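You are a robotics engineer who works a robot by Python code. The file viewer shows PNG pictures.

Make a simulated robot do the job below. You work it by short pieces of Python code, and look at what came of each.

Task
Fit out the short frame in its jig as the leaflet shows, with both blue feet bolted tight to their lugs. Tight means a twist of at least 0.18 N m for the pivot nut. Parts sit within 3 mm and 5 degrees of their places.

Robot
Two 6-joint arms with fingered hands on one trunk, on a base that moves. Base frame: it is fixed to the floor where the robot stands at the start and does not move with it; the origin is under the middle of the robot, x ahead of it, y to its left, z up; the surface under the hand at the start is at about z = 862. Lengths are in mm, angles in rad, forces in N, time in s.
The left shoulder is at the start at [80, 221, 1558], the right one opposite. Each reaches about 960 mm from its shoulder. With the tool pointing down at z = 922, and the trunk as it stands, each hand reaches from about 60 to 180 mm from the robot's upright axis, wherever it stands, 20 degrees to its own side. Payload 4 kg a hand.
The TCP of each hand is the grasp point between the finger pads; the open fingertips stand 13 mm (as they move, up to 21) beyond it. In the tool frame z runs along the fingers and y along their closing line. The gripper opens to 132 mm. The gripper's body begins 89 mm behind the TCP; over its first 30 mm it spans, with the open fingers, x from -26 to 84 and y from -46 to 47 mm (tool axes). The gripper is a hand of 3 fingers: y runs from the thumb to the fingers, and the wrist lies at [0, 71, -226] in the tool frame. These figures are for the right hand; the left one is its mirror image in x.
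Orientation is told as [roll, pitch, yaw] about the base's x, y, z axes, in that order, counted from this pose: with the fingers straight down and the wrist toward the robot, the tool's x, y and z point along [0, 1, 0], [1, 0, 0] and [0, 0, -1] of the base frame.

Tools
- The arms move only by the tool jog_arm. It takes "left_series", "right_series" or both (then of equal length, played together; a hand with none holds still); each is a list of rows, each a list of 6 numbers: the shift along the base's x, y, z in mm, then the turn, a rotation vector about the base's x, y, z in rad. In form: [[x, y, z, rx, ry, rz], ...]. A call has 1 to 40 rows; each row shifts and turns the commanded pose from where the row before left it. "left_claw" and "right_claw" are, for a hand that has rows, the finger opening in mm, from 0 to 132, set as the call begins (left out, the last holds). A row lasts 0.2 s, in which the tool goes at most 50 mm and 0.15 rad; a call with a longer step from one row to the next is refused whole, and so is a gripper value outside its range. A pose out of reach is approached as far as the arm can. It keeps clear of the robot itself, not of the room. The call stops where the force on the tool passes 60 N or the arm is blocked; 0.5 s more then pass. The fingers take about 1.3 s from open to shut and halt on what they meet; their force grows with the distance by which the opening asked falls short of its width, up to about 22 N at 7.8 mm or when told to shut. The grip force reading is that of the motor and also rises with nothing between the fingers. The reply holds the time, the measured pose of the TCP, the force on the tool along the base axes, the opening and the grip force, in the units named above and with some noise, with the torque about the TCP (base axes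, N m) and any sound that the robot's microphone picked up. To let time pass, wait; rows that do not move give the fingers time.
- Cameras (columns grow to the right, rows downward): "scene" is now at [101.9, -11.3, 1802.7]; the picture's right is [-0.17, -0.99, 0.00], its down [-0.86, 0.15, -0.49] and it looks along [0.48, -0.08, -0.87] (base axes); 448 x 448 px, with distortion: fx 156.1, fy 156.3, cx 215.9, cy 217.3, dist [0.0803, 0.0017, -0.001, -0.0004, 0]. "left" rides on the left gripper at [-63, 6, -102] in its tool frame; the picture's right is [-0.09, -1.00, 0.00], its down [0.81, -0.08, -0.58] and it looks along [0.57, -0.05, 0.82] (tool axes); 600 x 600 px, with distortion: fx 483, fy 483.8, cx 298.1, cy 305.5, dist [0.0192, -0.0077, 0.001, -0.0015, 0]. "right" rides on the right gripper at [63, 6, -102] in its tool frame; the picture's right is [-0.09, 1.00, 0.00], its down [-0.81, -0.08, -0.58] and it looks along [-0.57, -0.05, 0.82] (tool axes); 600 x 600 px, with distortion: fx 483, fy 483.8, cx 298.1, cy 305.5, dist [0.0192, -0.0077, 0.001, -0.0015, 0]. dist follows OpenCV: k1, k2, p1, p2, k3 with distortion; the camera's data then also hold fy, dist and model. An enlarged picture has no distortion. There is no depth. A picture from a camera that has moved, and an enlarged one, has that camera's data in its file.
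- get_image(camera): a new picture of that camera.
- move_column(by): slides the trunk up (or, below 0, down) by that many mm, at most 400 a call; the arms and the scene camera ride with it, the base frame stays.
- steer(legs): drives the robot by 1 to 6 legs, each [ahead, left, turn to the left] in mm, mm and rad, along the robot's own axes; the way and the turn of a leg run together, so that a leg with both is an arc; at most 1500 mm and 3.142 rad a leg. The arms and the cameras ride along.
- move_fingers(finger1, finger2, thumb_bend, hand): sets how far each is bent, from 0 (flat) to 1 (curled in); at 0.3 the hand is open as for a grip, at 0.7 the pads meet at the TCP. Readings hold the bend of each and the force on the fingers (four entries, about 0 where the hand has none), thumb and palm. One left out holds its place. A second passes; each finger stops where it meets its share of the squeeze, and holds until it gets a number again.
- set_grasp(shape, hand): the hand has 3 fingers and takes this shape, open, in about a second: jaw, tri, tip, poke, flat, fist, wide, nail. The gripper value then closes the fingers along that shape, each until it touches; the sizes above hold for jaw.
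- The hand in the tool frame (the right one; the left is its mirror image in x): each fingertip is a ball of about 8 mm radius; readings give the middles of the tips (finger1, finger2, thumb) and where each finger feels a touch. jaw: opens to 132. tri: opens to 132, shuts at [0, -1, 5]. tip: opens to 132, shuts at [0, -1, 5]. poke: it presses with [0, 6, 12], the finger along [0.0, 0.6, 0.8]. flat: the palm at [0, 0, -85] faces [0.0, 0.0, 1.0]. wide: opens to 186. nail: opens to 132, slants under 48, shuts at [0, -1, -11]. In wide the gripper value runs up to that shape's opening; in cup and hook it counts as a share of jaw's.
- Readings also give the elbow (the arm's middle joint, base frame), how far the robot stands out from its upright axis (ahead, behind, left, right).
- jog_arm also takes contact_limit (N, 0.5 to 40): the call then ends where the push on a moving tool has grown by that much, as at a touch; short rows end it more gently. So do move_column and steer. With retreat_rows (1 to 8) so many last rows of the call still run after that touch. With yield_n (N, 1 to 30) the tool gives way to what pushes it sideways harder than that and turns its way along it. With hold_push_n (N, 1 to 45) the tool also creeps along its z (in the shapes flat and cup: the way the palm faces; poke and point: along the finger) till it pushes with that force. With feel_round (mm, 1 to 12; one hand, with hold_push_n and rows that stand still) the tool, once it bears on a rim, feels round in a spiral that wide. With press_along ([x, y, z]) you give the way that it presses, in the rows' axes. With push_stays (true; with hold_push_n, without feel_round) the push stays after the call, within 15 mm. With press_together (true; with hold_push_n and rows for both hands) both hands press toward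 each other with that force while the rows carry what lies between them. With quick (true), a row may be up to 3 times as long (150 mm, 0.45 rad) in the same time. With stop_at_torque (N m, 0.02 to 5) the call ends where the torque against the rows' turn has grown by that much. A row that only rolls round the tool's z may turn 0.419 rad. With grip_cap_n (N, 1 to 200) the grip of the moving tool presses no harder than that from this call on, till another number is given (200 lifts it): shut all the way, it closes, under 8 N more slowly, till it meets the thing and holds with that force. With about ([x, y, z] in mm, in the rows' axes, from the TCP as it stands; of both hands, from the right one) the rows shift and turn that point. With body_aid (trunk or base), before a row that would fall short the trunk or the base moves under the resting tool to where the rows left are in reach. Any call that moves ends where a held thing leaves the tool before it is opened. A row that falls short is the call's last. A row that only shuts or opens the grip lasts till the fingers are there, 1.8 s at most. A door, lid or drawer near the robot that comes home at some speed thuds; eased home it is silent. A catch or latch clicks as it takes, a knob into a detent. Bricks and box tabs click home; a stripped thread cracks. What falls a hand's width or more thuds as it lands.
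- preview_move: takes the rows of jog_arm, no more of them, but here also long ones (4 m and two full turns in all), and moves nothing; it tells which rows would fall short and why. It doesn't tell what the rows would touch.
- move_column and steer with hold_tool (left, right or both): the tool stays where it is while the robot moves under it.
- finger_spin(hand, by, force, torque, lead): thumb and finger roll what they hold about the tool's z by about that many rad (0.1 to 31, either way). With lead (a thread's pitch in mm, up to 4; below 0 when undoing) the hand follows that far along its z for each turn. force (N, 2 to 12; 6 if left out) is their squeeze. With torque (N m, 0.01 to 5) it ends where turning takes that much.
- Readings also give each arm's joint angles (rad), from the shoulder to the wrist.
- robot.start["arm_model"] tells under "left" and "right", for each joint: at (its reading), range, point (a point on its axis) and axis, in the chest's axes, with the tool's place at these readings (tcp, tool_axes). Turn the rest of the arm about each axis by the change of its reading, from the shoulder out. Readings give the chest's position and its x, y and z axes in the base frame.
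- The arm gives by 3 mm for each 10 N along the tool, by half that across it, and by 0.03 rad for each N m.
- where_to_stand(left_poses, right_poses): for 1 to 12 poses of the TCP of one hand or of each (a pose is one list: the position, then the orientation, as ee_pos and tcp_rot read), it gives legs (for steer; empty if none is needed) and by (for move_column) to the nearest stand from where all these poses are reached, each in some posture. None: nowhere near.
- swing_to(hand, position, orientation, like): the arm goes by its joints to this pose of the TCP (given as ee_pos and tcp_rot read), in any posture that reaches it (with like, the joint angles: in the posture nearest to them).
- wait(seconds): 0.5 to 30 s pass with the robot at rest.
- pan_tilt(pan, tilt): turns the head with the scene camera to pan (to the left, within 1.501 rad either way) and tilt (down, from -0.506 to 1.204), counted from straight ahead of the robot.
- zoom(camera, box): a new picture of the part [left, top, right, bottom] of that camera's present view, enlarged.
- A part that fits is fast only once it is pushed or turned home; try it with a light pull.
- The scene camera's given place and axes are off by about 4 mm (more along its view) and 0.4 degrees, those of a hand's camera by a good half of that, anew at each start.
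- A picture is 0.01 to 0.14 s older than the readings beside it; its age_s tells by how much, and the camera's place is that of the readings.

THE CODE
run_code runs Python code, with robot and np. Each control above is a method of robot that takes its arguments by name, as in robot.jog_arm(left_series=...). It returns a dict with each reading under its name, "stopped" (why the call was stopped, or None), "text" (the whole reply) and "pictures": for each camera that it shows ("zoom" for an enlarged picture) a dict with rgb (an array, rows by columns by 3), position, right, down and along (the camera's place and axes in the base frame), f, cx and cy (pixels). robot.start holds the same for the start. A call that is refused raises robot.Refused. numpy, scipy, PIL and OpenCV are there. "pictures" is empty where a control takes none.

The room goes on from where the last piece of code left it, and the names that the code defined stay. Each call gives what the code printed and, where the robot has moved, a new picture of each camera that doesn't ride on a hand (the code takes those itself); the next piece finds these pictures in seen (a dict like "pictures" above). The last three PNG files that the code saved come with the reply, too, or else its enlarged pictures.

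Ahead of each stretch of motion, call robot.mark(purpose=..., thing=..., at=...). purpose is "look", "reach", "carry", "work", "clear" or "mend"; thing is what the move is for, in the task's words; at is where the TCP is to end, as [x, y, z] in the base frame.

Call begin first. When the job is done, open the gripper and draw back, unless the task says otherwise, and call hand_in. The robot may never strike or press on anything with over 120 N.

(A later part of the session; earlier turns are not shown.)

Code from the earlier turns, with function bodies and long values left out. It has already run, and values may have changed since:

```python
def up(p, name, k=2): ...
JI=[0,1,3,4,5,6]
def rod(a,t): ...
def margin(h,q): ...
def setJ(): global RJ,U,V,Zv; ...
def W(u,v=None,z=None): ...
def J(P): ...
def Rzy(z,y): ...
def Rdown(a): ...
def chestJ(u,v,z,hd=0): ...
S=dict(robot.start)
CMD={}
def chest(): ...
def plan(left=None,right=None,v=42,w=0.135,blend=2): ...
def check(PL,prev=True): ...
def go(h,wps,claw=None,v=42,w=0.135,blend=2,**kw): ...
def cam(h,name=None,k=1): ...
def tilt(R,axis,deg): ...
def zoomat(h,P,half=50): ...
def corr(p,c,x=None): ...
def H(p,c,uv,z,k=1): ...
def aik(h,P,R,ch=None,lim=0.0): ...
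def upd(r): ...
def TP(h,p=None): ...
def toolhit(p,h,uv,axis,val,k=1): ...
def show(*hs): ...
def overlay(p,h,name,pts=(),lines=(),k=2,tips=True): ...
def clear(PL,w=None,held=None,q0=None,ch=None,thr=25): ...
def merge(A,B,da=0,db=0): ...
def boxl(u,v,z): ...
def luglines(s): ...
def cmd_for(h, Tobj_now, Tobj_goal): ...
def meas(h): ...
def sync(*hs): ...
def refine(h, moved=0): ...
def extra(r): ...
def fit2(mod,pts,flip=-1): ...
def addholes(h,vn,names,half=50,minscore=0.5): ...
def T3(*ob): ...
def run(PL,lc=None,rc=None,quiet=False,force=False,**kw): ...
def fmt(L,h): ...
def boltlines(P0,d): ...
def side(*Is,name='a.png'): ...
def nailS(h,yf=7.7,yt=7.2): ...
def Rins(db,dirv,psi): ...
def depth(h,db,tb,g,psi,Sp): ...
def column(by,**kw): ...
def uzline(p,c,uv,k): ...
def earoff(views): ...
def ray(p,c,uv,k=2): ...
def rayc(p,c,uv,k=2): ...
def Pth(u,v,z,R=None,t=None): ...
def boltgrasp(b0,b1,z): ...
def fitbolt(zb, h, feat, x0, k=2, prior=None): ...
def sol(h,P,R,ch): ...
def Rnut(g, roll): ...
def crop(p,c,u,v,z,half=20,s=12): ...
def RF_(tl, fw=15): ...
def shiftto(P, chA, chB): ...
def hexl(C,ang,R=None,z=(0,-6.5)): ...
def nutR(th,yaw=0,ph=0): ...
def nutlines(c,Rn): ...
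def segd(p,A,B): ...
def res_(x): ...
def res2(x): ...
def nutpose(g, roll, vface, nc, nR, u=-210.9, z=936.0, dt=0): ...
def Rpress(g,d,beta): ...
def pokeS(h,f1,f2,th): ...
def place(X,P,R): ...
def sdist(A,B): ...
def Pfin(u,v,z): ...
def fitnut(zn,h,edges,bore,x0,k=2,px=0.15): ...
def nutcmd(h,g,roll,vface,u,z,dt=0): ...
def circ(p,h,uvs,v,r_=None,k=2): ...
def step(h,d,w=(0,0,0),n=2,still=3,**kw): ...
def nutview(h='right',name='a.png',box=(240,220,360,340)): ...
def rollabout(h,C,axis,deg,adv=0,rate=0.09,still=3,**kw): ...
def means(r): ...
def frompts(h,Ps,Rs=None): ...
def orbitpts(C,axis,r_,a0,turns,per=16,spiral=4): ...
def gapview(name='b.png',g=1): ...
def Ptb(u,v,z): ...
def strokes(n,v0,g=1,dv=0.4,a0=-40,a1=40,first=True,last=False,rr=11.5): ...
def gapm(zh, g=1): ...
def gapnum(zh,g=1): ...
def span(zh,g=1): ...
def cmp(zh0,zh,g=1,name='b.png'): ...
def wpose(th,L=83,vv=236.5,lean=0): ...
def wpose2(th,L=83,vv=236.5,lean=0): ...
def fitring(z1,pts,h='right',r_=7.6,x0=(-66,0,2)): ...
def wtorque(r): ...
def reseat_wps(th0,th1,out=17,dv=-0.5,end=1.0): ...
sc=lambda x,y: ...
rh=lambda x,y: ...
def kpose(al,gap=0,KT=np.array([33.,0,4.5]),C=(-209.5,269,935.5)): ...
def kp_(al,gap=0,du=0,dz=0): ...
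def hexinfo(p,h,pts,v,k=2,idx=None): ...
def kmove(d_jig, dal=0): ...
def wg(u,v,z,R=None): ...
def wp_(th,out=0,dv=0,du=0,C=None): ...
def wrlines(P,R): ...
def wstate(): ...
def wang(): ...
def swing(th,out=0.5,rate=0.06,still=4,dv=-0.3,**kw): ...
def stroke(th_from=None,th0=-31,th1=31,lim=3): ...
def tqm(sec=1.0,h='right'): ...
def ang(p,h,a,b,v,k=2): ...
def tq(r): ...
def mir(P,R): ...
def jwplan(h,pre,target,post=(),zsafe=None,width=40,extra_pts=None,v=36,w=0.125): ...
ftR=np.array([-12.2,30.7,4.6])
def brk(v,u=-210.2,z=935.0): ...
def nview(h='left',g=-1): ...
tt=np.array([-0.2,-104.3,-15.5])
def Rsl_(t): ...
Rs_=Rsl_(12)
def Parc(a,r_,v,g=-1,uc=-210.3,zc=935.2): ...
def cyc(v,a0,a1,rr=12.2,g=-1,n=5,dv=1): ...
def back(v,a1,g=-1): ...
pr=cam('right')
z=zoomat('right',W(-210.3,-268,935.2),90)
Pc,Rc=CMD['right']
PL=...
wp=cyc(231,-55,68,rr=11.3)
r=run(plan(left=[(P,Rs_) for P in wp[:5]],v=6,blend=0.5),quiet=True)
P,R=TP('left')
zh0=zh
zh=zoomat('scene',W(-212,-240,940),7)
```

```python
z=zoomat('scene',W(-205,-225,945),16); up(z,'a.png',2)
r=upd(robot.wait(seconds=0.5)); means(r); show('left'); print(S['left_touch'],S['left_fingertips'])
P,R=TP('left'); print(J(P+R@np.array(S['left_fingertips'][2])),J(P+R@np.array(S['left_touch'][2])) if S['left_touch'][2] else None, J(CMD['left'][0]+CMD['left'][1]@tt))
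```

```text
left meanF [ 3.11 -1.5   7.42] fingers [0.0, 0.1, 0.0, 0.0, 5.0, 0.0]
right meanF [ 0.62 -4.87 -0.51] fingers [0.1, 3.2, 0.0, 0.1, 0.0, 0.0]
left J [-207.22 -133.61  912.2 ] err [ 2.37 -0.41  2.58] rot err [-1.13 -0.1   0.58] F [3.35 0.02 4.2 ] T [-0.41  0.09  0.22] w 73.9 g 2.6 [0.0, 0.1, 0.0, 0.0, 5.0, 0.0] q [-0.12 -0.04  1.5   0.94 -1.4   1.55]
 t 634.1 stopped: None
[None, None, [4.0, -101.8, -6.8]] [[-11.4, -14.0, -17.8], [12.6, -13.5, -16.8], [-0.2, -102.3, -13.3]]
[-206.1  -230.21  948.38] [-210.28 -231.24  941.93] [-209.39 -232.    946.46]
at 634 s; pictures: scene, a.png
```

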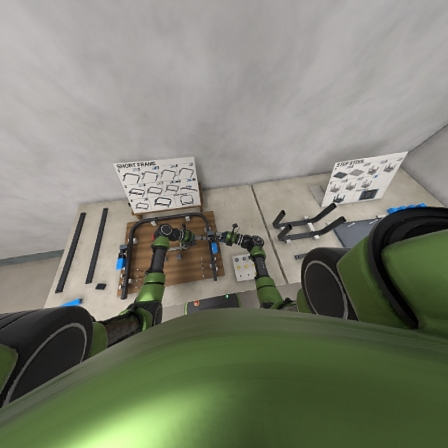

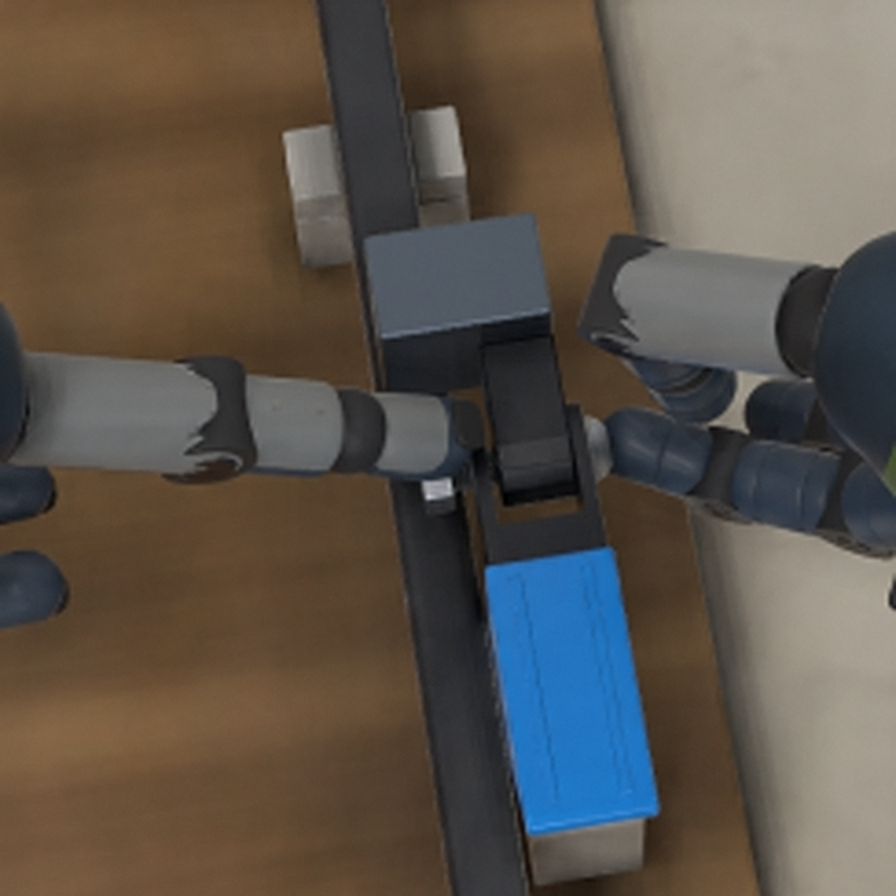

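```python
Pc,Rc=CMD['right']
wp=cyc(231,-55,68,rr=11.8)[5:]+back(231,68)
for k in range(4): wp+=cyc(231.2,-55,70,rr=11.8)+back(231.2,70)
PLl=plan(left=[(P,Rs_) for P in wp],v=6,blend=0.5); PLr=plan(right=[(Pc+RJ@np.array([0,2.0,0.5]),Rc)],v=2,blend=0.5)
r=run(merge(PLl,PLr))
zh0=zh
zh=zoomat('scene',W(-212,-240,940),7); cmp(zh0,zh,-1)
```

```text
left J [-206.34 -129.53  921.7 ] err [ 0.82  1.87 -0.42] rot err [ 0.08 -0.09  0.03] F [ 0.86  0.26 -0.1 ] T [-0.01 -0.01 -0.01] w 76.1 g 0.2 [0.1, 0.0, 0.0, 0.0, 0.1, 0.1] q [-0.12 -0.04  1.54  0.91 -1.43  1.58]
right J [-197.04 -264.81  966.55] err [-0.68 -2.   -0.23] rot err [-0.4  -0.09 -0.02] F [-1.15 -7.11  0.8 ] T [-0.25  0.02  0.06] w 44.4 g 4.5 [0.0, 8.6, 0.0, 0.0, 0.1, 0.1] q [ 0.17 -0.25  1.46 -1.38  1.29 -2.13]
 t 648.6 stopped: None
at 649 s; pictures: scene, b.png
```

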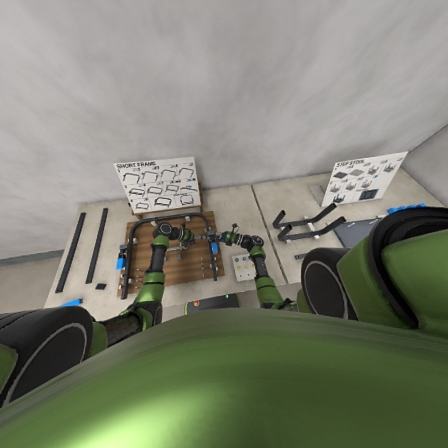

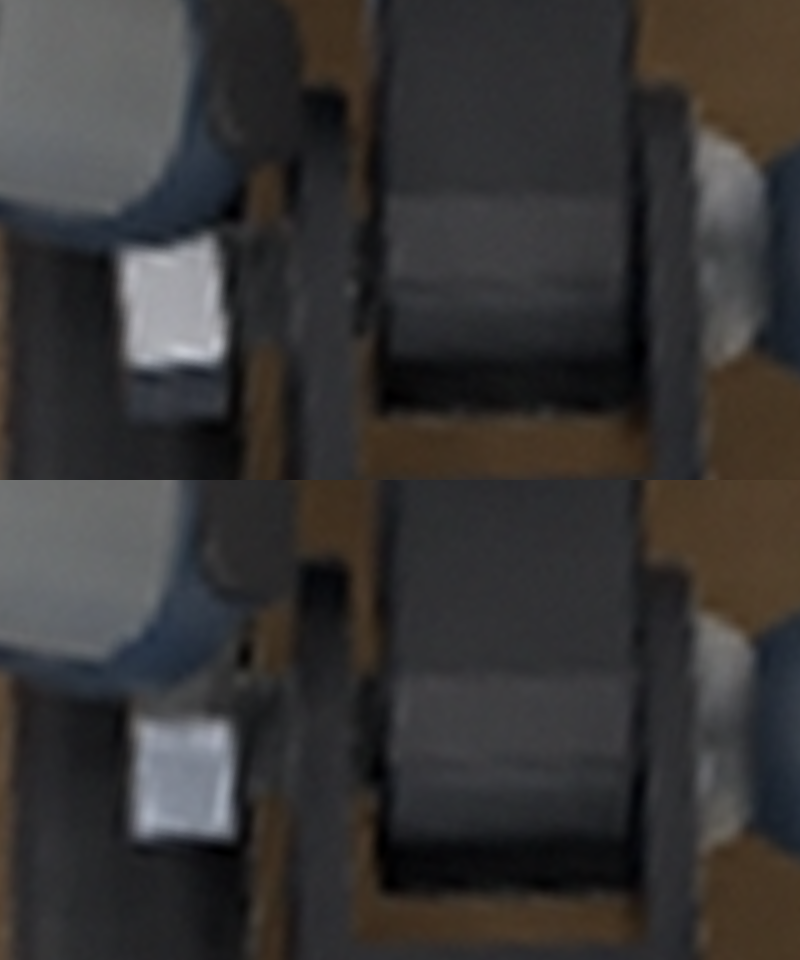

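```python
def back2(v,a1,g=-1): return [Parc(a1-3,17.5,v-2,g),Parc(a1-35,21,v-2,g),Parc(18,22,v-2,g),Parc(-12,22,v-1,g)]
wp=[]
for k in range(3): wp+=cyc(231.2,-57,98,rr=11.8,n=7)+back2(231.2,98)
PLl=plan(left=[(P,Rs_) for P in wp],v=6.5,blend=0.5); print(len(PLl['left'][0]), min(J(P)[2] for P in PLl['left'][1]))
r=run(PLl)
zh0=zh
zh=zoomat('scene',W(-212,-240,940),7); cmp(zh0,zh,-1); show('right')
```

```text
47 896.7383560086015
left J [-205.6  -130.55  921.15] err [0.32 0.85 1.28] rot err [ 0.14 -0.2  -0.07] F [ 0.3  -0.05 -0.2 ] T [0.   0.02 0.01] w 75.7 g 0.0 [0.1, 0.0, 0.1, 0.1, 0.0, 0.1] q [-0.12 -0.04  1.53  0.91 -1.43  1.58]
 t 659.2 stopped: None
right J [-196.61 -263.56  965.82] err [-0.25 -0.74 -0.96] rot err [-0.48 -0.05 -0.03] F [ 0.9  -4.12  0.8 ] T [-0.15  0.02  0.07] w 44.4 g 2.7 [0.0, 6.8, 0.0, 0.0, 0.1, 0.0] q [ 0.17 -0.25  1.46 -1.38  1.29 -2.12]
 t 659.2 stopped: None
at 659 s; pictures: scene, b.png
```

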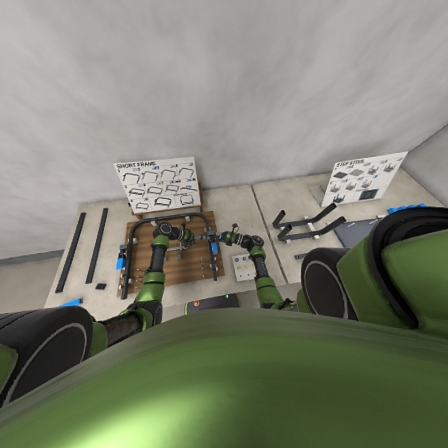

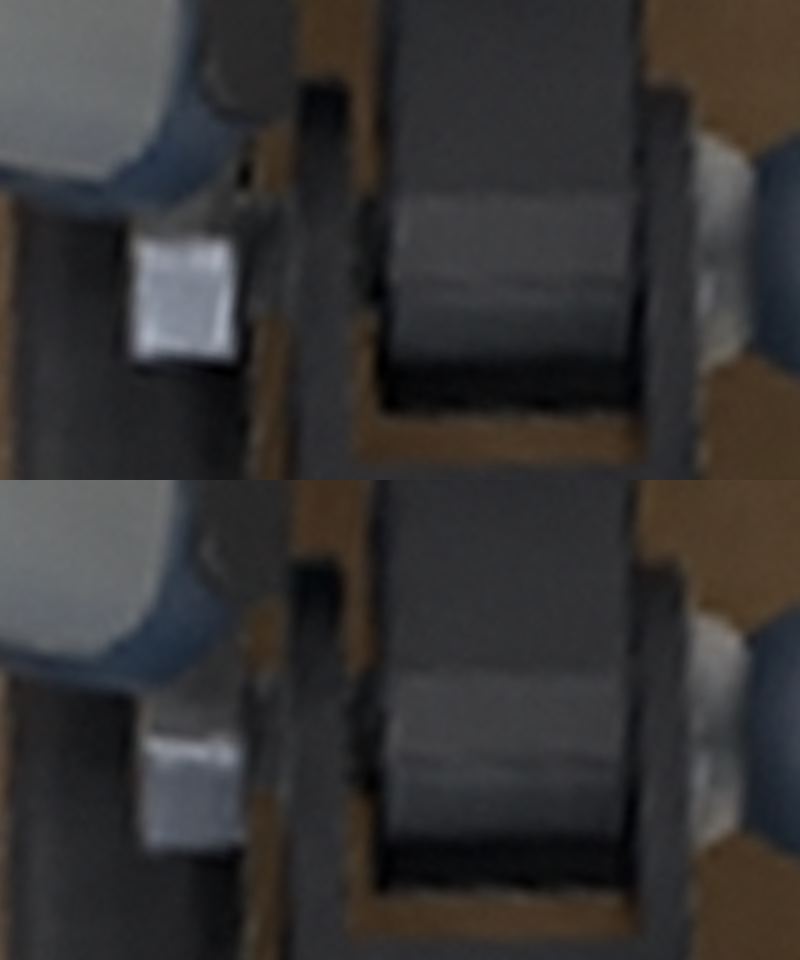

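```python
print(S['left_fingertips'])
for t in (12,20,24,27):
    R=Rsl_(t); 
    for a in (48,70):
        P=W(-210.3-11.3*np.sin(np.radians(a)),-230.5,935.2+11.3*np.cos(np.radians(a)))-R@tt
        print(t,a,'TCP',J(P).round(1),'tips',[J(P+R@np.array(x)).round(0) for x in S['left_fingertips'][:2]])
pl=cam('left','l.png')
```

```text
[[-11.4, -14.0, -17.8], [12.6, -13.5, -16.8], [-0.9, -104.1, -15.7]]
12 48 TCP [-218.9 -131.7  905.9] tips [array([-207., -142.,  926.]), array([-231., -141.,  925.])]
12 70 TCP [-221.1 -131.7  902.2] tips [array([-210., -142.,  923.]), array([-234., -141.,  921.])]
20 48 TCP [-218.9 -137.8  892.5] tips [array([-207., -145.,  914.]), array([-231., -145.,  913.])]
20 70 TCP [-221.1 -137.8  888.8] tips [array([-210., -145.,  910.]), array([-234., -145.,  909.])]
24 48 TCP [-218.9 -141.5  886.2] tips [array([-207., -147.,  908.]), array([-231., -147.,  907.])]
24 70 TCP [-221.1 -141.5  882.5] tips [array([-210., -147.,  904.]), array([-234., -147.,  903.])]
27 48 TCP [-218.9 -144.6  881.6] tips [array([-207., -149.,  904.]), array([-231., -149.,  903.])]
27 70 TCP [-221.1 -144.6  877.9] tips [array([-210., -149.,  900.]), array([-234., -149.,  899.])]
at 659 s; pictures: l.png
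```

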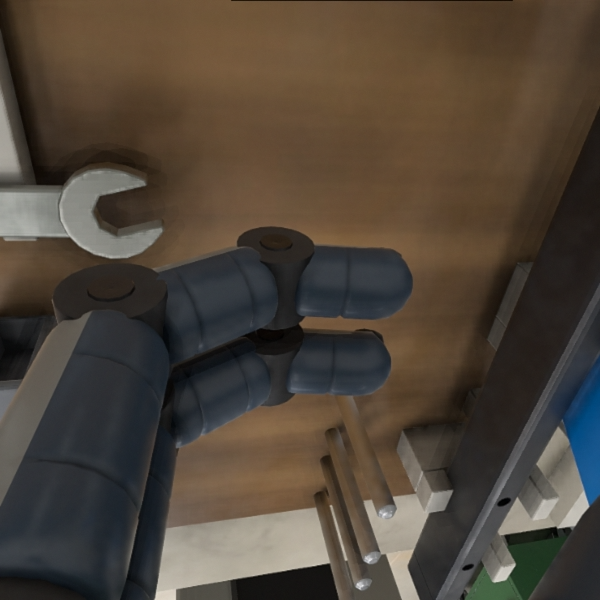

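```python
k1=toolhit(pl,'left',(110,287),0,-23); k2=toolhit(pl,'left',(276,240),0,-21)
e1=toolhit(pl,'left',(53,295),0,-23); e2=toolhit(pl,'left',(167,287),0,-23)
print(k1,k2,np.linalg.norm(e1-e2))
for t in (12,20,24,27):
    R=Rsl_(t); 
    for a in (48,70):
        P=W(-210.3-11.3*np.sin(np.radians(a)),-230.5,935.2+11.3*np.cos(np.radians(a)))-R@tt
        print(t,a,[J(P+R@np.array([-12,k[1],k[2]])).round(0) for k in (k1,k2)])
print(H(pl,'left',(162,222),877.5),H(pl,'left',(60,208),877.5))
```

```text
[-23.    33.61 -40.66] [-21.     8.82 -16.69] 16.271391354119512
12 48 [array([-207.,  -90.,  939.]), array([-207., -120.,  920.])]
12 70 [array([-209.,  -90.,  935.]), array([-209., -120.,  917.])]
20 48 [array([-207.,  -92.,  919.]), array([-207., -124.,  905.])]
20 70 [array([-209.,  -92.,  916.]), array([-209., -124.,  901.])]
24 48 [array([-207.,  -94.,  910.]), array([-207., -127.,  898.])]
24 70 [array([-209.,  -94.,  906.]), array([-209., -127.,  894.])]
27 48 [array([-207.,  -96.,  903.]), array([-207., -129.,  892.])]
27 70 [array([-209.,  -96.,  899.]), array([-209., -129.,  889.])]
[-208.31  -93.49  877.5 ] [-203.66  -65.1   877.5 ]
at 659 s; pictures: none, as the robot has not moved
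```

```python
Rs_=Rsl_(27)
wp=[]
for k in range(4): wp+=cyc(230.6,-52,72,rr=11.3,n=6)+back(230.6,72)
PLl=plan(left=[(P,Rs_) for P in wp],v=6.5,blend=0.5,w=0.1); print(len(PLl['left'][0]), min(J(P)[2] for P in PLl['left'][1]))
# thumb path during the tilt
print([J(P+R@tt).round(1) for P,R in zip(PLl['left'][1][:8],PLl['left'][2][:8])])
check(PLl,prev=False)
r=run(PLl)
zh0=zh
zh=zoomat('scene',W(-212,-240,940),7); cmp(zh0,zh,-1); show('right')
```

```text
56 878.2950566382103
[array([-205.7, -230. ,  957.2]), array([-204.7, -230.5,  956.4]), array([-203.5, -230.9,  955.3]), array([-202.2, -231.1,  954.1]), array([-200.9, -231.1,  952.8]), array([-199.7, -230.9,  951.3]), array([-198.7, -230.6,  948. ]), array([-200.7, -230.6,  943.1])]
left 56 rows; end q [-0.02  0.01  1.28  1.19 -1.45  1.32] min margin 0.55@14 max err 0.000 dq 0.06
left J [-205.86 -144.02  897.42] err [ 1.3  -0.32 -0.39] rot err [-0.12 -0.18 -0.01] F [0.03 0.2  1.  ] T [-0.01  0.02  0.02] w 75.7 g 0.0 [0.1, 0.1, 0.0, 0.0, 0.0, 0.0] q [-0.02  0.    1.3   1.19 -1.46  1.32]
 t 671.6 stopped: None
right J [-197.16 -264.02  967.02] err [-0.8  -1.2   0.24] rot err [-0.42 -0.11  0.04] F [ 0.77 -4.3  -0.1 ] T [-0.18 -0.08  0.09] w 44.4 g 4.0 [0.0, 7.2, 0.1, 0.0, 0.0, 0.0] q [ 0.17 -0.25  1.46 -1.38  1.29 -2.13]
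 t 671.6 stopped: None
at 672 s; pictures: scene, b.png
```

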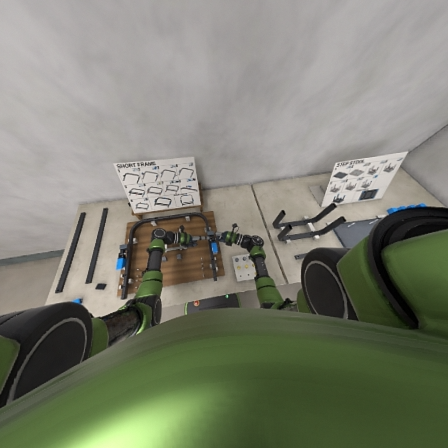

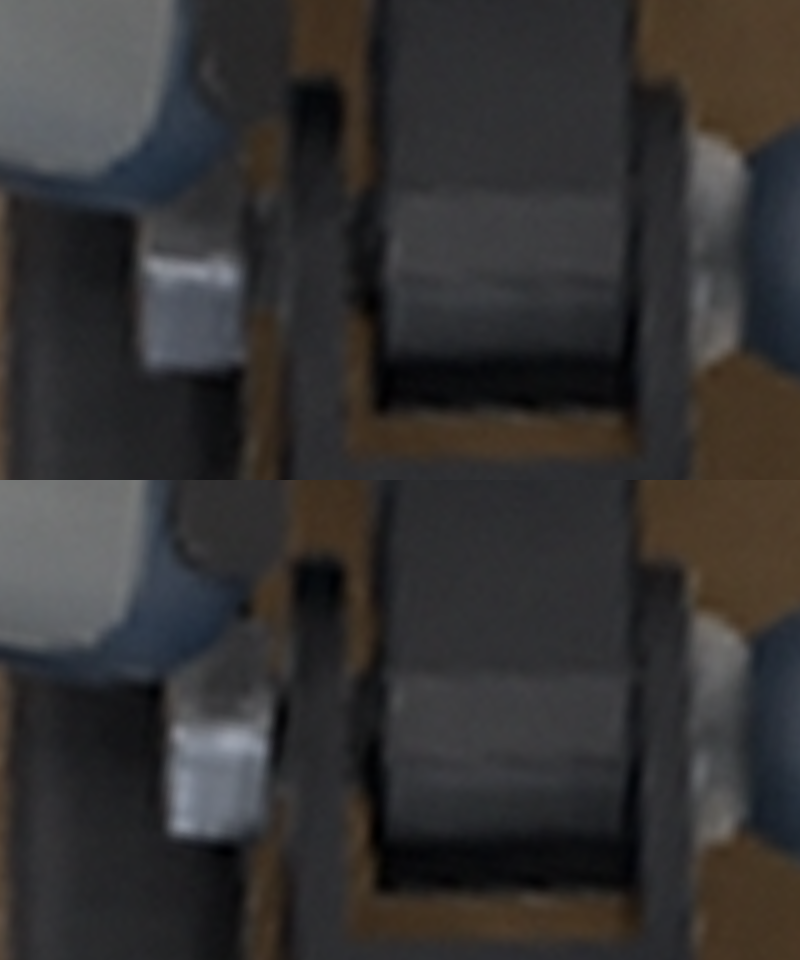

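```python
wp=[]
for k,rr in enumerate((11.0,10.8,10.6,10.4)): wp+=cyc(230.8,-52,72,rr=rr,n=6)+back(230.8,72)
PLl=plan(left=[(P,Rs_) for P in wp],v=6.5,blend=0.5,w=0.1)
r=run(PLl)
zh0=zh
zh=zoomat('scene',W(-212,-240,940),7); cmp(zh0,zh,-1); show('right')
```

```text
left J [-208.15 -142.83  897.76] err [-0.99  1.08 -0.04] rot err [-0.08 -0.11 -0.06] F [0.5  0.52 0.  ] T [0.   0.01 0.  ] w 75.5 g 0.1 [0.1, 0.1, 0.0, 0.1, 0.0, 0.0] q [-0.02 -0.01  1.31  1.19 -1.46  1.32]
 t 684.1 stopped: None
right J [-195.74 -264.7   967.12] err [ 0.62 -1.89  0.34] rot err [-0.53 -0.01 -0.01] F [ 0.29 -5.84  1.5 ] T [-0.23  0.03  0.06] w 44.4 g 3.9 [0.0, 8.7, 0.0, 0.1, 0.0, 0.0] q [ 0.17 -0.25  1.47 -1.38  1.29 -2.12]
 t 684.1 stopped: None
at 684 s; pictures: scene, b.png
```

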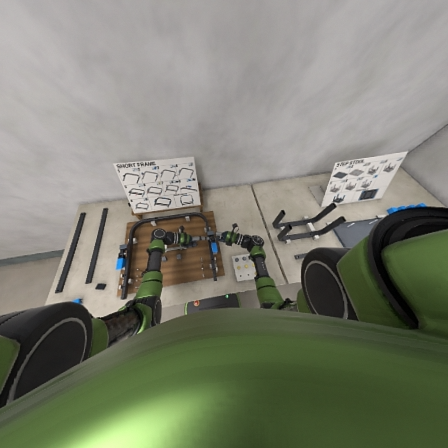

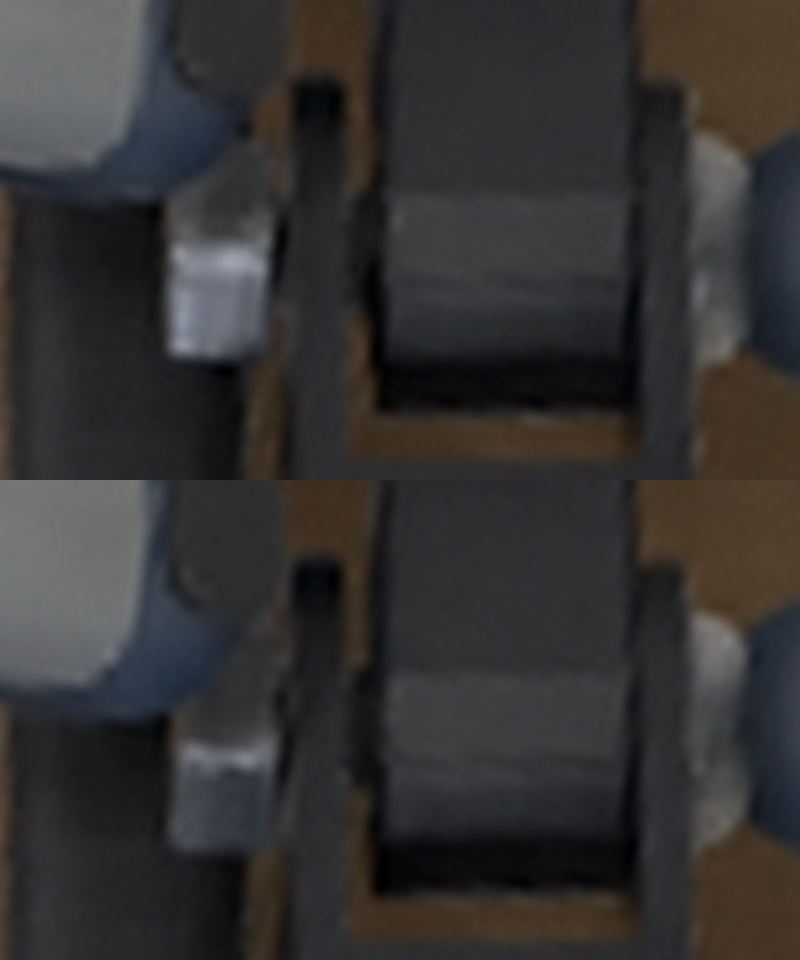

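```python
wp=[]
for k,rr in enumerate((10.8,10.6,10.4)): wp+=cyc(231.8,-52,72,rr=rr,n=6)+back(231.8,72)
PLl=plan(left=[(P,Rs_) for P in wp],v=6.5,blend=0.5,w=0.1)
r=run(PLl)
zh0=zh
zh=zoomat('scene',W(-212,-240,940),7); cmp(zh0,zh,-1); show('right')
```

```text
left J [-208.56 -144.28  898.09] err [-1.4   0.62  0.28] rot err [-0.01 -0.02 -0.07] F [ 0.24 -0.35  0.  ] T [ 0.01  0.01 -0.01] w 75.6 g 0.0 [0.0, 0.0, 0.0, 0.0, 0.1, 0.1] q [-0.02 -0.    1.31  1.19 -1.46  1.33]
 t 692.6 stopped: None
right J [-197.21 -266.23  967.4 ] err [-0.85 -3.42  0.62] rot err [-0.43 -0.01 -0.08] F [ -1.18 -10.15   2.9 ] T [-0.34  0.09  0.11] w 44.4 g 6.1 [0.1, 11.2, 0.0, 0.0, 0.1, 0.0] q [ 0.17 -0.25  1.47 -1.39  1.29 -2.12]
 t 692.6 stopped: None
at 693 s; pictures: scene, b.png
```

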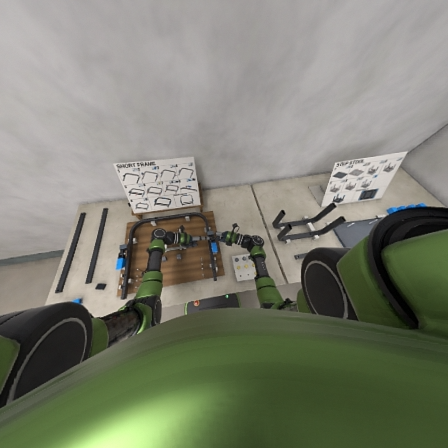

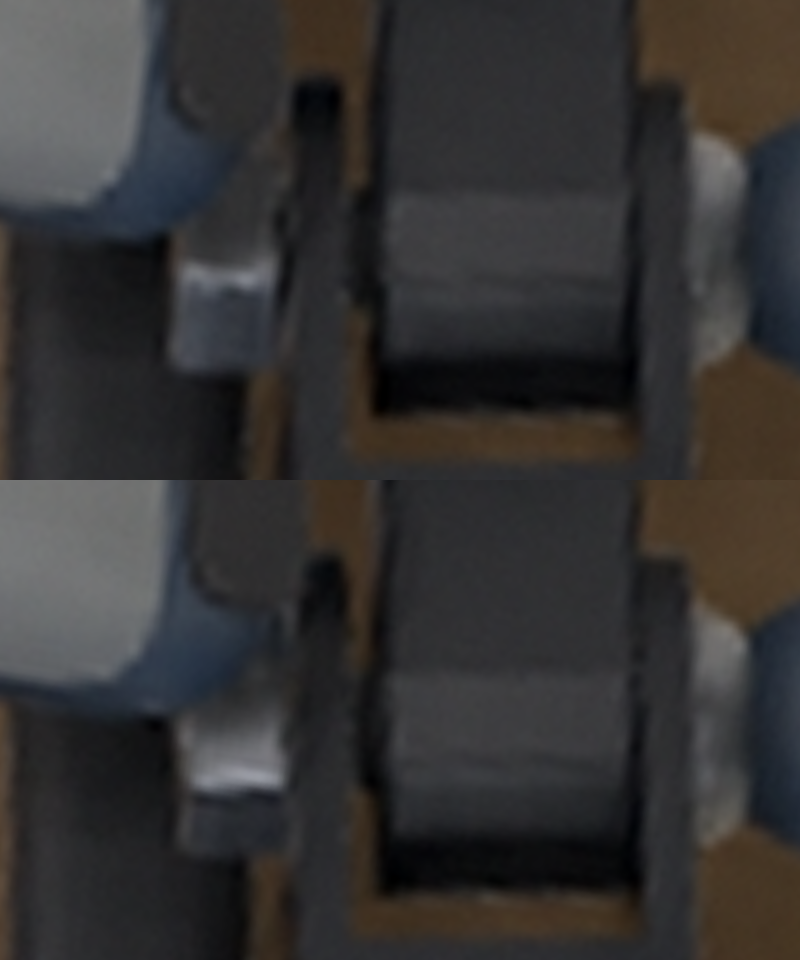

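```python
ch=chest(); print(J(ch[:3]))
for a in (0,180):
    for lean in (0,5,8):
        R=Rdown(a); R=R@rod(np.array([1.,0,0]),np.radians(lean))
        tips=[J(W(-206,0,880)+R@np.array(t)) for t in ([0,14,5.5],[0,-14,3.2])]
        print(a,lean,sol('left',W(-206,0,880),R,ch),'finger z %.1f thumb z %.1f'%(tips[0][2],tips[1][2]))
for y in (-1,1):
    for th in (14,0,-25,-47):
        R=tilt(Rzy([0,-1,0],[y,0,0]),V,th); P=W(-210,-232,935.2)+83*tilt(np.eye(3),V,th)@Zv
        print(y,th,J(P).round(0),sol('left',P,R,ch),'wrist',J(P+R@[0,71,-226]).round(0))
```

```text
[-643.25 -196.16 1570.1 ]
0 0 [] finger z 874.5 thumb z 876.8
0 5 [] finger z 873.3 thumb z 878.0
0 8 [] finger z 872.6 thumb z 878.8
180 0 [] finger z 874.5 thumb z 876.8
180 5 [[-0.1, -0.25, 1.63, -0.11, -0.61, -2.98, 'm0.02']] finger z 873.3 thumb z 878.0
180 8 [[-0.11, -0.27, 1.64, -0.14, -0.54, -2.96, 'm0.04']] finger z 872.6 thumb z 878.8
-1 14 [-190. -232. 1016.] [[-0.11, -0.08, 1.27, -1.41, 0.79, -0.19, 'm1.07'], [-0.11, -0.08, 1.27, 1.73, -0.79, 2.95, 'm0.05']] wrist [-259.   -6. 1033.]
-1 0 [-210. -232. 1018.] [[-0.12, -0.11, 1.26, -1.16, 0.85, -0.58, 'm1.04'], [-0.12, -0.11, 1.26, 1.98, -0.85, 2.56, 'm0.44']] wrist [-281.   -6. 1018.]
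-1 -25 [-245. -232. 1010.] [[-0.13, -0.12, 1.13, -0.87, 1.13, -1.18, 'm0.88'], [-0.13, -0.12, 1.13, 2.27, -1.13, 1.97, 'm0.59']] wrist [-309.   -6.  980.]
-1 -47 [-271. -232.  992.] [[-0.14, -0.05, 0.89, -0.79, 1.48, -1.61, 'm0.53'], [-0.14, -0.05, 0.89, 2.35, -1.48, 1.53, 'm0.51']] wrist [-319.   -6.  940.]
1 14 [-190. -232. 1016.] [] wrist [-121.   -6.  999.]
1 0 [-210. -232. 1018.] [] wrist [-139.   -6. 1018.]
1 -25 [-245. -232. 1010.] [[-0.09, 0.13, 1.05, -2.07, 1.96, 2.23, 'm0.05'], [-0.09, 0.13, 1.05, 1.07, -1.96, -0.91, 'm0.05']] wrist [-181.   -6. 1040.]
1 -47 [-271. -232.  992.] [[-0.1, 0.01, 1.21, -2.19, 1.76, 1.94, 'm0.25'], [-0.1, 0.01, 1.21, 0.96, -1.76, -1.2, 'm0.25']] wrist [-222.   -6. 1044.]
at 693 s; pictures: none, as the robot has not moved
```

```python
for cz in (1570,1520,1480,1440):
  for du in (0,40):
    c2=chestJ(-643.25+du,-196.16,cz)
    for lean in (0,-5,-8):
        R=Rdown(0)@rod(np.array([1.,0,0]),np.radians(lean))
        L=aik('left',W(-206,0,880),R,c2,lim=-0.5)
        print(cz,du,lean,[np.round(q[JI],2).tolist()+['m%.2f'%margin('left',q)] for q in L][:1],end=' | ')
    print([sol('right',*CMD['right'],c2)][0][:1])
```

```text
1570 0 0 [[-0.06, 0.18, 1.19, -3.1, 2.07, -3.08, 'm-0.24']] | 1570 0 -5 [[-0.06, 0.12, 1.29, -3.1, 2.02, -3.08, 'm-0.24']] | 1570 0 -8 [[-0.06, 0.08, 1.34, -3.11, 1.98, -3.08, 'm-0.24']] | [[0.15, -0.23, 1.44, -1.37, 1.28, -2.13, 'm0.73']]
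1570 40 0 [[-0.06, 0.06, 1.34, -3.1, 2.1, -3.07, 'm-0.23']] | 1570 40 -5 [[-0.07, 0.0, 1.42, -3.1, 2.04, -3.07, 'm-0.24']] | 1570 40 -8 [[-0.07, -0.03, 1.47, -3.1, 2.0, -3.07, 'm-0.24']] | [[0.17, -0.33, 1.51, -1.37, 1.31, -2.15, 'm0.70']]
1520 0 0 [[-0.06, 0.15, 1.39, -3.1, 2.23, -3.07, 'm-0.23']] | 1520 0 -5 [[-0.06, 0.09, 1.47, -3.1, 2.18, -3.07, 'm-0.24']] | 1520 0 -8 [[-0.06, 0.06, 1.52, -3.1, 2.14, -3.07, 'm-0.24']] | [[0.15, -0.29, 1.64, -1.41, 1.25, -1.98, 'm0.75']]
1520 40 0 [[-0.06, 0.04, 1.52, -3.09, 2.26, -3.06, 'm-0.25']] | 1520 40 -5 [[-0.07, -0.02, 1.6, -3.1, 2.19, -3.06, 'm-0.23']] | 1520 40 -8 [[-0.07, -0.05, 1.64, -3.1, 2.15, -3.06, 'm-0.24']] | [[0.17, -0.39, 1.71, -1.41, 1.28, -2.0, 'm0.72']]
1480 0 0 [[-0.06, 0.14, 1.51, -3.09, 2.35, -3.06, 'm-0.35']] | 1480 0 -5 [[-0.06, 0.08, 1.6, -3.1, 2.29, -3.06, 'm-0.29']] | 1480 0 -8 [[-0.06, 0.05, 1.64, -3.1, 2.25, -3.06, 'm-0.25']] | [[0.15, -0.32, 1.78, -1.45, 1.24, -1.86, 'm0.77']]
1480 40 0 [[-0.06, 0.03, 1.65, -3.08, 2.37, -3.05, 'm-0.37']] | 1480 40 -5 [[-0.07, -0.02, 1.72, -3.09, 2.31, -3.05, 'm-0.30']] | 1480 40 -8 [[-0.07, -0.06, 1.76, -3.09, 2.27, -3.05, 'm-0.26']] | [[0.17, -0.42, 1.85, -1.44, 1.27, -1.89, 'm0.71']]
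1440 0 0 [[-0.06, 0.14, 1.63, -3.08, 2.47, -3.05, 'm-0.46']] | 1440 0 -5 [[-0.06, 0.09, 1.71, -3.09, 2.41, -3.06, 'm-0.40']] | 1440 0 -8 [[-0.06, 0.06, 1.75, -3.1, 2.37, -3.06, 'm-0.36']] | [[0.15, -0.33, 1.91, -1.49, 1.23, -1.74, 'm0.65']]
1440 40 0 [[-0.06, 0.03, 1.75, -3.08, 2.49, -3.04, 'm-0.48']] | 1440 40 -5 [[-0.07, -0.02, 1.83, -3.08, 2.42, -3.04, 'm-0.42']] | 1440 40 -8 [[-0.07, -0.05, 1.87, -3.09, 2.38, -3.05, 'm-0.37']] | [[0.17, -0.44, 1.98, -1.48, 1.25, -1.77, 'm0.58']]
at 693 s; pictures: none, as the robot has not moved
```

```python
print([k for k in S if 'shape' in k or 'grasp' in k],[ (k,S[k]) for k in S if 'shape' in k])
print(S['text'][:1500])
for lean in (-7,-8,-9):
    R=Rdown(0)@rod(np.array([1.,0,0]),np.radians(lean)); Pg=W(-206,0,880)
    P0,R0_=CMD['left']
    PLt=jwplan('left',[(P0+RJ@np.array([0,10,25]),R0_)],(Pg+Zv*40,R,[-0.06,0.1,1.3,0.03,-1.95,0.06]),post=[(Pg,R)],width=40)
    check(PLt,prev=False)
```

```text
['left_shape', 'right_shape'] [('left_shape', 'fingers'), ('right_shape', 'fingers')]
time_s: 692.6
left_ee_pos: [704.4, -300.0, 896.5]
left_tcp_rot: [0.001, 0.472, 1.745]
left_contact_force: [0.3, -0.3, 0.0]
left_torque: [0.01, 0.01, -0.01]
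left_width: 75.6
left_finger_force: 0.0
left_shape: fingers
left_bend: [0.85, 0.85, 0.02]
left_finger forces: [0.0, 0.0, 0.0, 0.0, 0.1, 0.1]
left_fingertips: [[-11.4, -14.0, -17.8], [12.6, -13.5, -16.8], [-0.9, -104.1, -15.7]]
left_joint angles: [-0.021, -0.002, 0.0, 1.306, 1.187, -1.457, 1.326]
left_elbow: [360.2, -188.1, 1195.2]
right_ee_pos: [736.5, -418.1, 966.6]
right_tcp_rot: [0.26, 0.93, -1.69]
right_contact_force: [0.6, -10.2, 2.9]
right_torque: [-0.35, 0.03, 0.11]
right_width: 44.4
right_finger_force: 6.1
right_shape: fingers
right_bend: [0.3, 0.55, 0.92]
right_finger forces: [0.1, 11.2, 0.0, 0.0, 0.1, 0.0]
right_fingertips: [[12.2, 74.6, 5.4], [-12.4, 33.2, 6.8], [0.2, 19.9, -16.5]]
right_touch: [-, [-14.5, 31.9, 11.8], -]
right_joint angles: [0.173, -0.253, 0.0, 1.47, -1.386, 1.292, -2.121]
right_elbow: [346.5, -628.5, 1200.1]
left joints allow a turn about the tool's z of: [4.712, -1.396]
trunk travel left (down, up): [-822.0, 18.0]
robot x, y, heading: [280.5, -423.7, 0.185]
stands out: [526.0, 290.0, 292.0, 325.0]
chest position: [284.1, -427.2, 1570.1]
chest axes: [[0.9836, 0.1802, -0.0008], [-0.1802, 0.9836, 0.0015], [0.0011, -0.0013, 1.0]]
head pan, tilt: [-0.171, 1.061]
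IK FAIL left 0.147474386869039 [-0.07  0.08  1.47  0.04 -2.01  0.07]
IK FAIL left 0.147474386869039 [-0.07  0.08  1.47  0.04 -2.01  0.07]
IK FAIL left 0.147474386869039 [-0.07  0.08  1.47  0.04 -2.01  0.07]
IK FAIL left 0.147474386869039 [-0.07  0.08  1.47  0.04 -2.01  0.07]
IK FAIL left 0.147474386869039 [-0.07  0.08  1.47  0.04 -2.01  0.07]
FAILED left hand would fall short: row 28, 29 (row 28: joint 5 at its end (1 is at the shoulder); short by 4.0 mm and 0.017 rad; another posture of the arm reaches the last pose; with body_aid the robot looks for a place from which the rows are in reach)
left fingertips at the last pose, as now bent (base 
left 31 rows; end q [-0.07  0.1   1.32  0.04 -2.    0.07] min margin 0.00@27 max err 0.105 dq 0.11
IK FAIL left 0.1293906663282576 [-0.07  0.06  1.48  0.04 -2.01  0.07]
IK FAIL left 0.1293906663282576 [-0.07  0.06  1.48  0.04 -2.01  0.07]
IK FAIL left 0.1293906663282576 [-0.07  0.06  1.48  0.04 -2.01  0.07]
IK FAIL left 0.1293906663282576 [-0.07  0.06  1.48  0.04 -2.01  0.07]
IK FAIL left 0.1293906663282576 [-0.07  0.06  1.48  0.04 -2.01  0.07]
FAILED left hand would fall short: row 29 (row 29: joint 5 at its end (1 is at the shoulder); short by 16.0 mm and 0.07 rad; another posture of the arm reaches the last pose; with body_aid the robot looks for a place from which the rows are in reach)
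left fingertips at the last pose, as now bent (base fram
left 31 rows; end q [-0.07  0.09  1.33  0.04 -1.98  0.07] min margin 0.00@28 max err 0.087 dq 0.11
IK FAIL left 0.11100418449812191 [-0.07  0.05  1.5   0.04 -2.01  0.07]
IK FAIL left 0.11100418449812191 [-0.07  0.05  1.5   0.04 -2.01  0.07]
IK FAIL left 0.11100418449812191 [-0.07  0.05  1.5   0.04 -2.01  0.07]
IK FAIL left 0.11100418449812191 [-0.07  0.05  1.5   0.04 -2.01  0.07]
IK FAIL left 0.11100418449812191 [-0.07  0.05  1.5   0.04 -2.01  0.07]
FAILED left hand would fall short: row 28, 29 (row 28: joint 5 at its end (1 is at the shoulder); short by 12.0 mm and 0.052 rad; another posture of the arm reaches the last pose; with body_aid the robot looks for a place from which the rows are in reach)
left fingertips at the last pose, as now bent (base
left 30 rows; end q [-0.07  0.07  1.35  0.04 -1.97  0.07] min margin 0.00@27 max err 0.072 dq 0.11
at 693 s; pictures: scene
```

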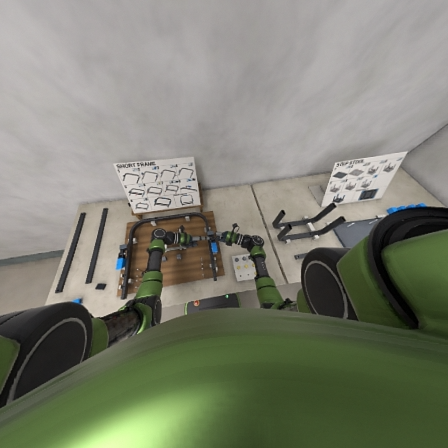

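```python
def Rwl(lean): return Rdown(0)@rod(np.array([1.,0,0]),np.radians(lean))
def gpose(h,u=-206,v=0,z=880,l0=-8.7): 
    R=Rwl(l0-0.17*h); return (W(u,v,z+h),R)
for h in (0,10,20,40,60): print(h,sol('left',*gpose(h),chest()))
P0,R0_=CMD['left']
PLt=jwplan('left',[(P0+RJ@np.array([0,12,28]),R0_)],(*gpose(60),[-0.06,0.1,1.3,0.03,-1.95,0.06]),width=132,extra_pts=np.array([[0,-112,-5.],[0,-104,-4]]))
check(PLt,prev=False); clear(PLt,w={'left':100})
print([J(P+R@tt).round(0) for P,R in zip(PLt['left'][1][::3],PLt['left'][2][::3])])
```

```text
0 [[-0.07, 0.08, 1.35, 0.04, -1.97, 0.07, 'm0.03']]
10 [[-0.07, 0.05, 1.41, 0.03, -1.98, 0.07, 'm0.03']]
20 [[-0.08, 0.03, 1.47, 0.03, -1.99, 0.07, 'm0.02']]
40 [[-0.08, -0.02, 1.58, 0.03, -2.0, 0.07, 'm0.01']]
60 [[-0.08, -0.06, 1.69, 0.03, -2.0, 0.08, 'm0.01']]
left 18 rows ok
left 18 rows; end q [-0.08 -0.06  1.69  0.03 -2.    0.08] min margin 0.01@17 max err 0.000 dq 0.10
left near: {'table': (7, 0), 'board': (-4, 0), 'legR': (16, 0), 'boxR': (21, 0), 'tools': (-10, 0)}
arm-arm min 44 at row 1 of 18
[array([-207., -231.,  959.]), array([-214., -212.,  979.]), array([-241., -187.,  949.]), array([-268., -148.,  922.]), array([-277., -101.,  914.]), array([-289.,  -45.,  916.]), array([-310.,   -0.,  921.])]
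at 693 s; pictures: scene
```

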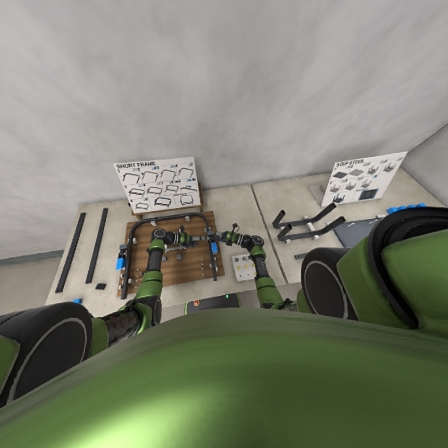

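```python
def gpose(h,u=-206,v=0,z=880,l0=-8.7): 
    R=Rwl(l0-0.19*h); return (W(u,v,z+h),R)
robot.mark(purpose='reach',thing='wrench',at=[float(x) for x in gpose(0)[0]])
P0,R0_=CMD['left']
r=go('left',[(P0+RJ@np.array([0,10,28]),R0_),(P0+RJ@np.array([0,30,62]),Rsl_(20))],v=30,blend=1)
assert not r['stopped']
r=upd(robot.set_grasp(shape='jaw',hand='left'))
PLt=jwplan('left',[],(*gpose(32),[-0.06,0.1,1.3,0.03,-1.95,0.06]),width=40,zsafe=925)
check(PLt,prev=False); clear(PLt,w={'left':30})
print([J(P).round(0) for P in PLt['left'][1][::2]])
```

```text
left J [-209.57 -113.85  960.45] err [-2.2   0.83  0.79] rot err [ 0.11 -0.13  0.03] F [-0.17  1.35 -0.3 ] T [ 0.    0.01 -0.02] w 75.6 g 0.1 [0.0, 0.0, 0.1, 0.0, 0.1, 0.0] q [ 0.   -0.06  1.62  1.04 -1.57  1.55]
 t 694.0 stopped: None
left 17 rows ok
left 17 rows; end q [-0.08 -0.01  1.55  0.03 -1.98  0.07] min margin 0.02@16 max err 0.000 dq 0.10
left near: {'tools': (-8, 17)}
arm-arm min 83 at row 0 of 17
[array([-208., -114.,  960.]), array([-203., -102.,  959.]), array([-191.,  -83.,  951.]), array([-183.,  -66.,  944.]), array([-171.,  -51.,  943.]), array([-160.,  -38.,  947.]), array([-155.,  -26.,  948.]), array([-173.,  -14.,  933.]), array([-200.,   -2.,  915.])]
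at 695 s; pictures: scene
```

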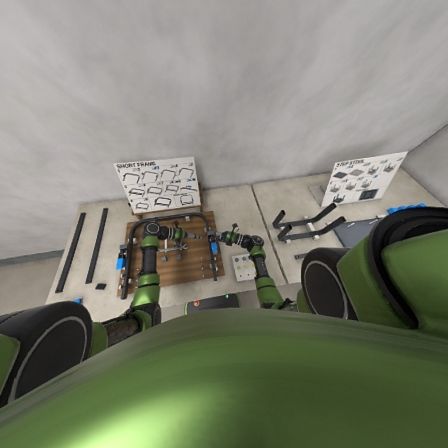

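```python
PLt=jwplan('left',[],(*gpose(32),[-0.06,0.1,1.3,0.03,-1.95,0.06]),width=30)
print([J(P).round(0) for P in PLt['left'][1][::2]])
assert min(J(P)[2] for P in PLt['left'][1])>908
r=run(PLt,lc=24)
pw1=cam('left'); print(S['left_fingertips'])
overlay(pw1,'left','a.png',lines=[[W(-212,v,877.4) for v in(-60,60)],[W(-200,v,877.4) for v in(-60,60)]],pts=[W(-206,0,877.4)],k=2)
```

```text
left 17 rows ok
[array([-208., -114.,  960.]), array([-202., -102.,  960.]), array([-191.,  -84.,  952.]), array([-185.,  -67.,  943.]), array([-181.,  -51.,  935.]), array([-177.,  -37.,  932.]), array([-179.,  -25.,  928.]), array([-187.,  -13.,  921.]), array([-202.,   -2.,  914.])]
left J [-206.75    0.38  912.08] err [-0.75  0.38  0.08] rot err [0.11 0.07 0.07] F [0.78 0.37 0.1 ] T [0.   0.02 0.03] w 23.7 g 0.1 [0.0, 0.0, 0.1, 0.0, 0.0, 0.0] q [-0.08 -0.02  1.57  0.03 -1.99  0.08]
 t 698.9 stopped: None
[[-11.8, 20.0, 5.4], [12.1, 19.3, 5.2], [0.4, -20.9, 4.3]]
at 699 s; pictures: scene, a.png
```

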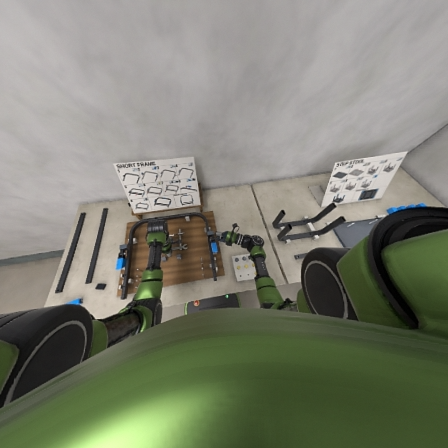

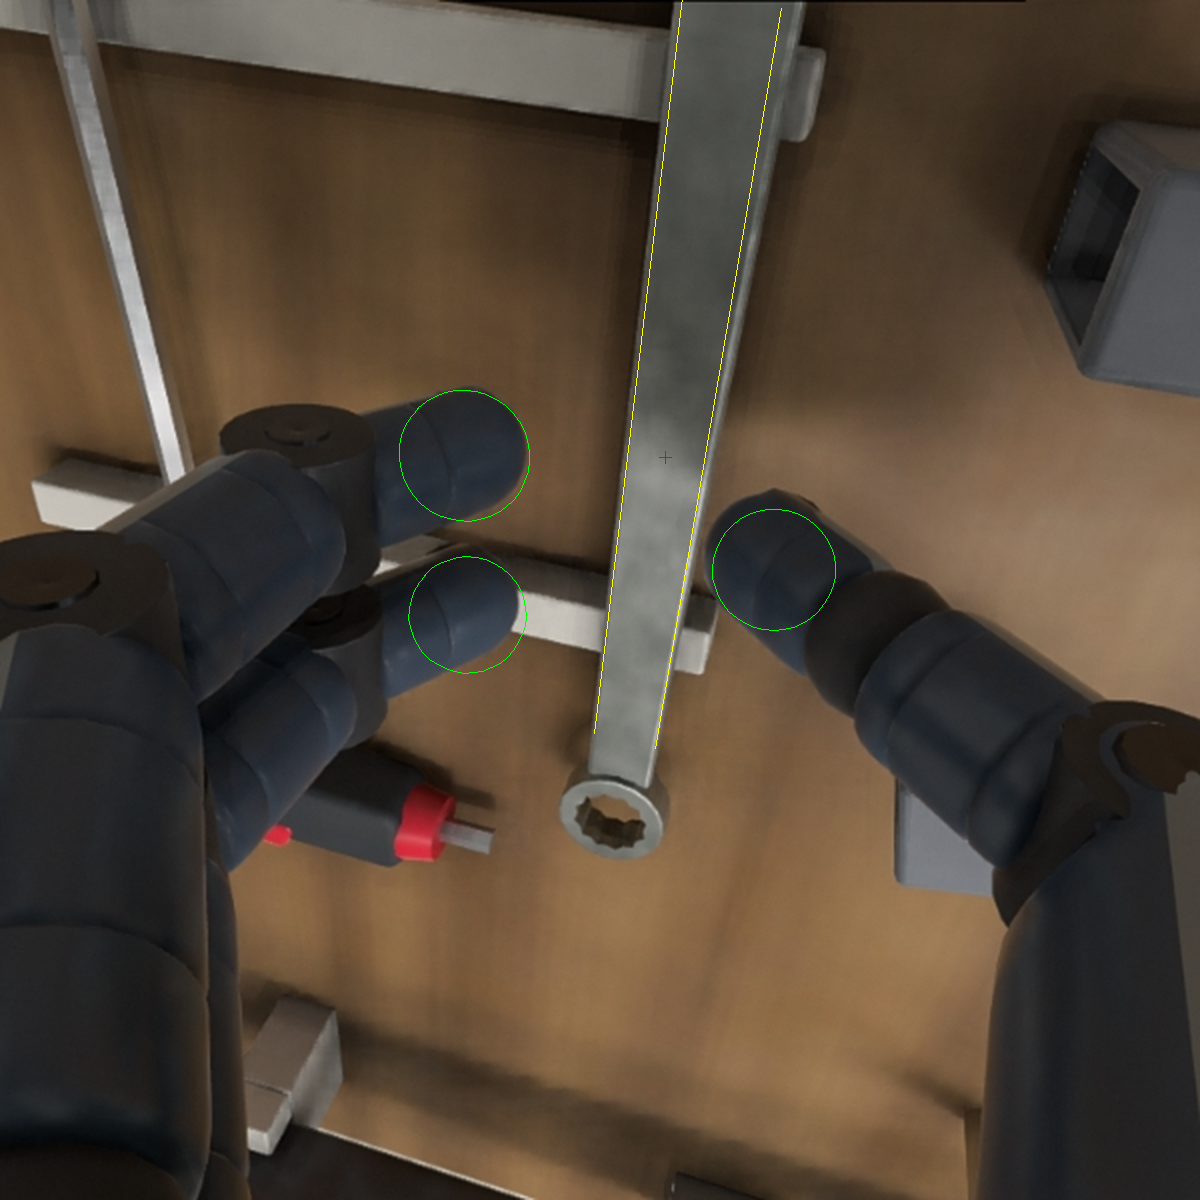

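```python
for a,b in (((673,2),(804,2)),((622,457),(714,457)),((591,760),(654,760))):
    A,B=H(pw1,'left',a,876.4,2),H(pw1,'left',b,876.4,2); print(A,B,(A+B)/2,np.linalg.norm(A-B))
print('ring',H(pw1,'left',(611,818),879.5,2))
zh=zoomat('scene',W(-212,-240,940),7); cmp(zh0,zh,-1)
zr=zoomat('left',W(-205,80,879),50); up(zr,'c.png',1)
print(J(corr(zh,'scene')['position']))
```

```text
[-198.72  -59.27  876.4 ] [-214.45  -60.86  876.4 ] [-206.58  -60.07  876.4 ] 15.814867851262813
[-198.87    1.97  876.4 ] [-213.3    -1.13  876.4 ] [-206.08    0.42  876.4 ] 14.750771638571551
[-199.7    68.02  876.4 ] [-212.02   63.87  876.4 ] [-205.86   65.94  876.4 ] 13.005607648829363
ring [-205.75   79.18  879.5 ]
[-545.29 -208.91 1814.38]
at 699 s; pictures: b.png, c.png
```

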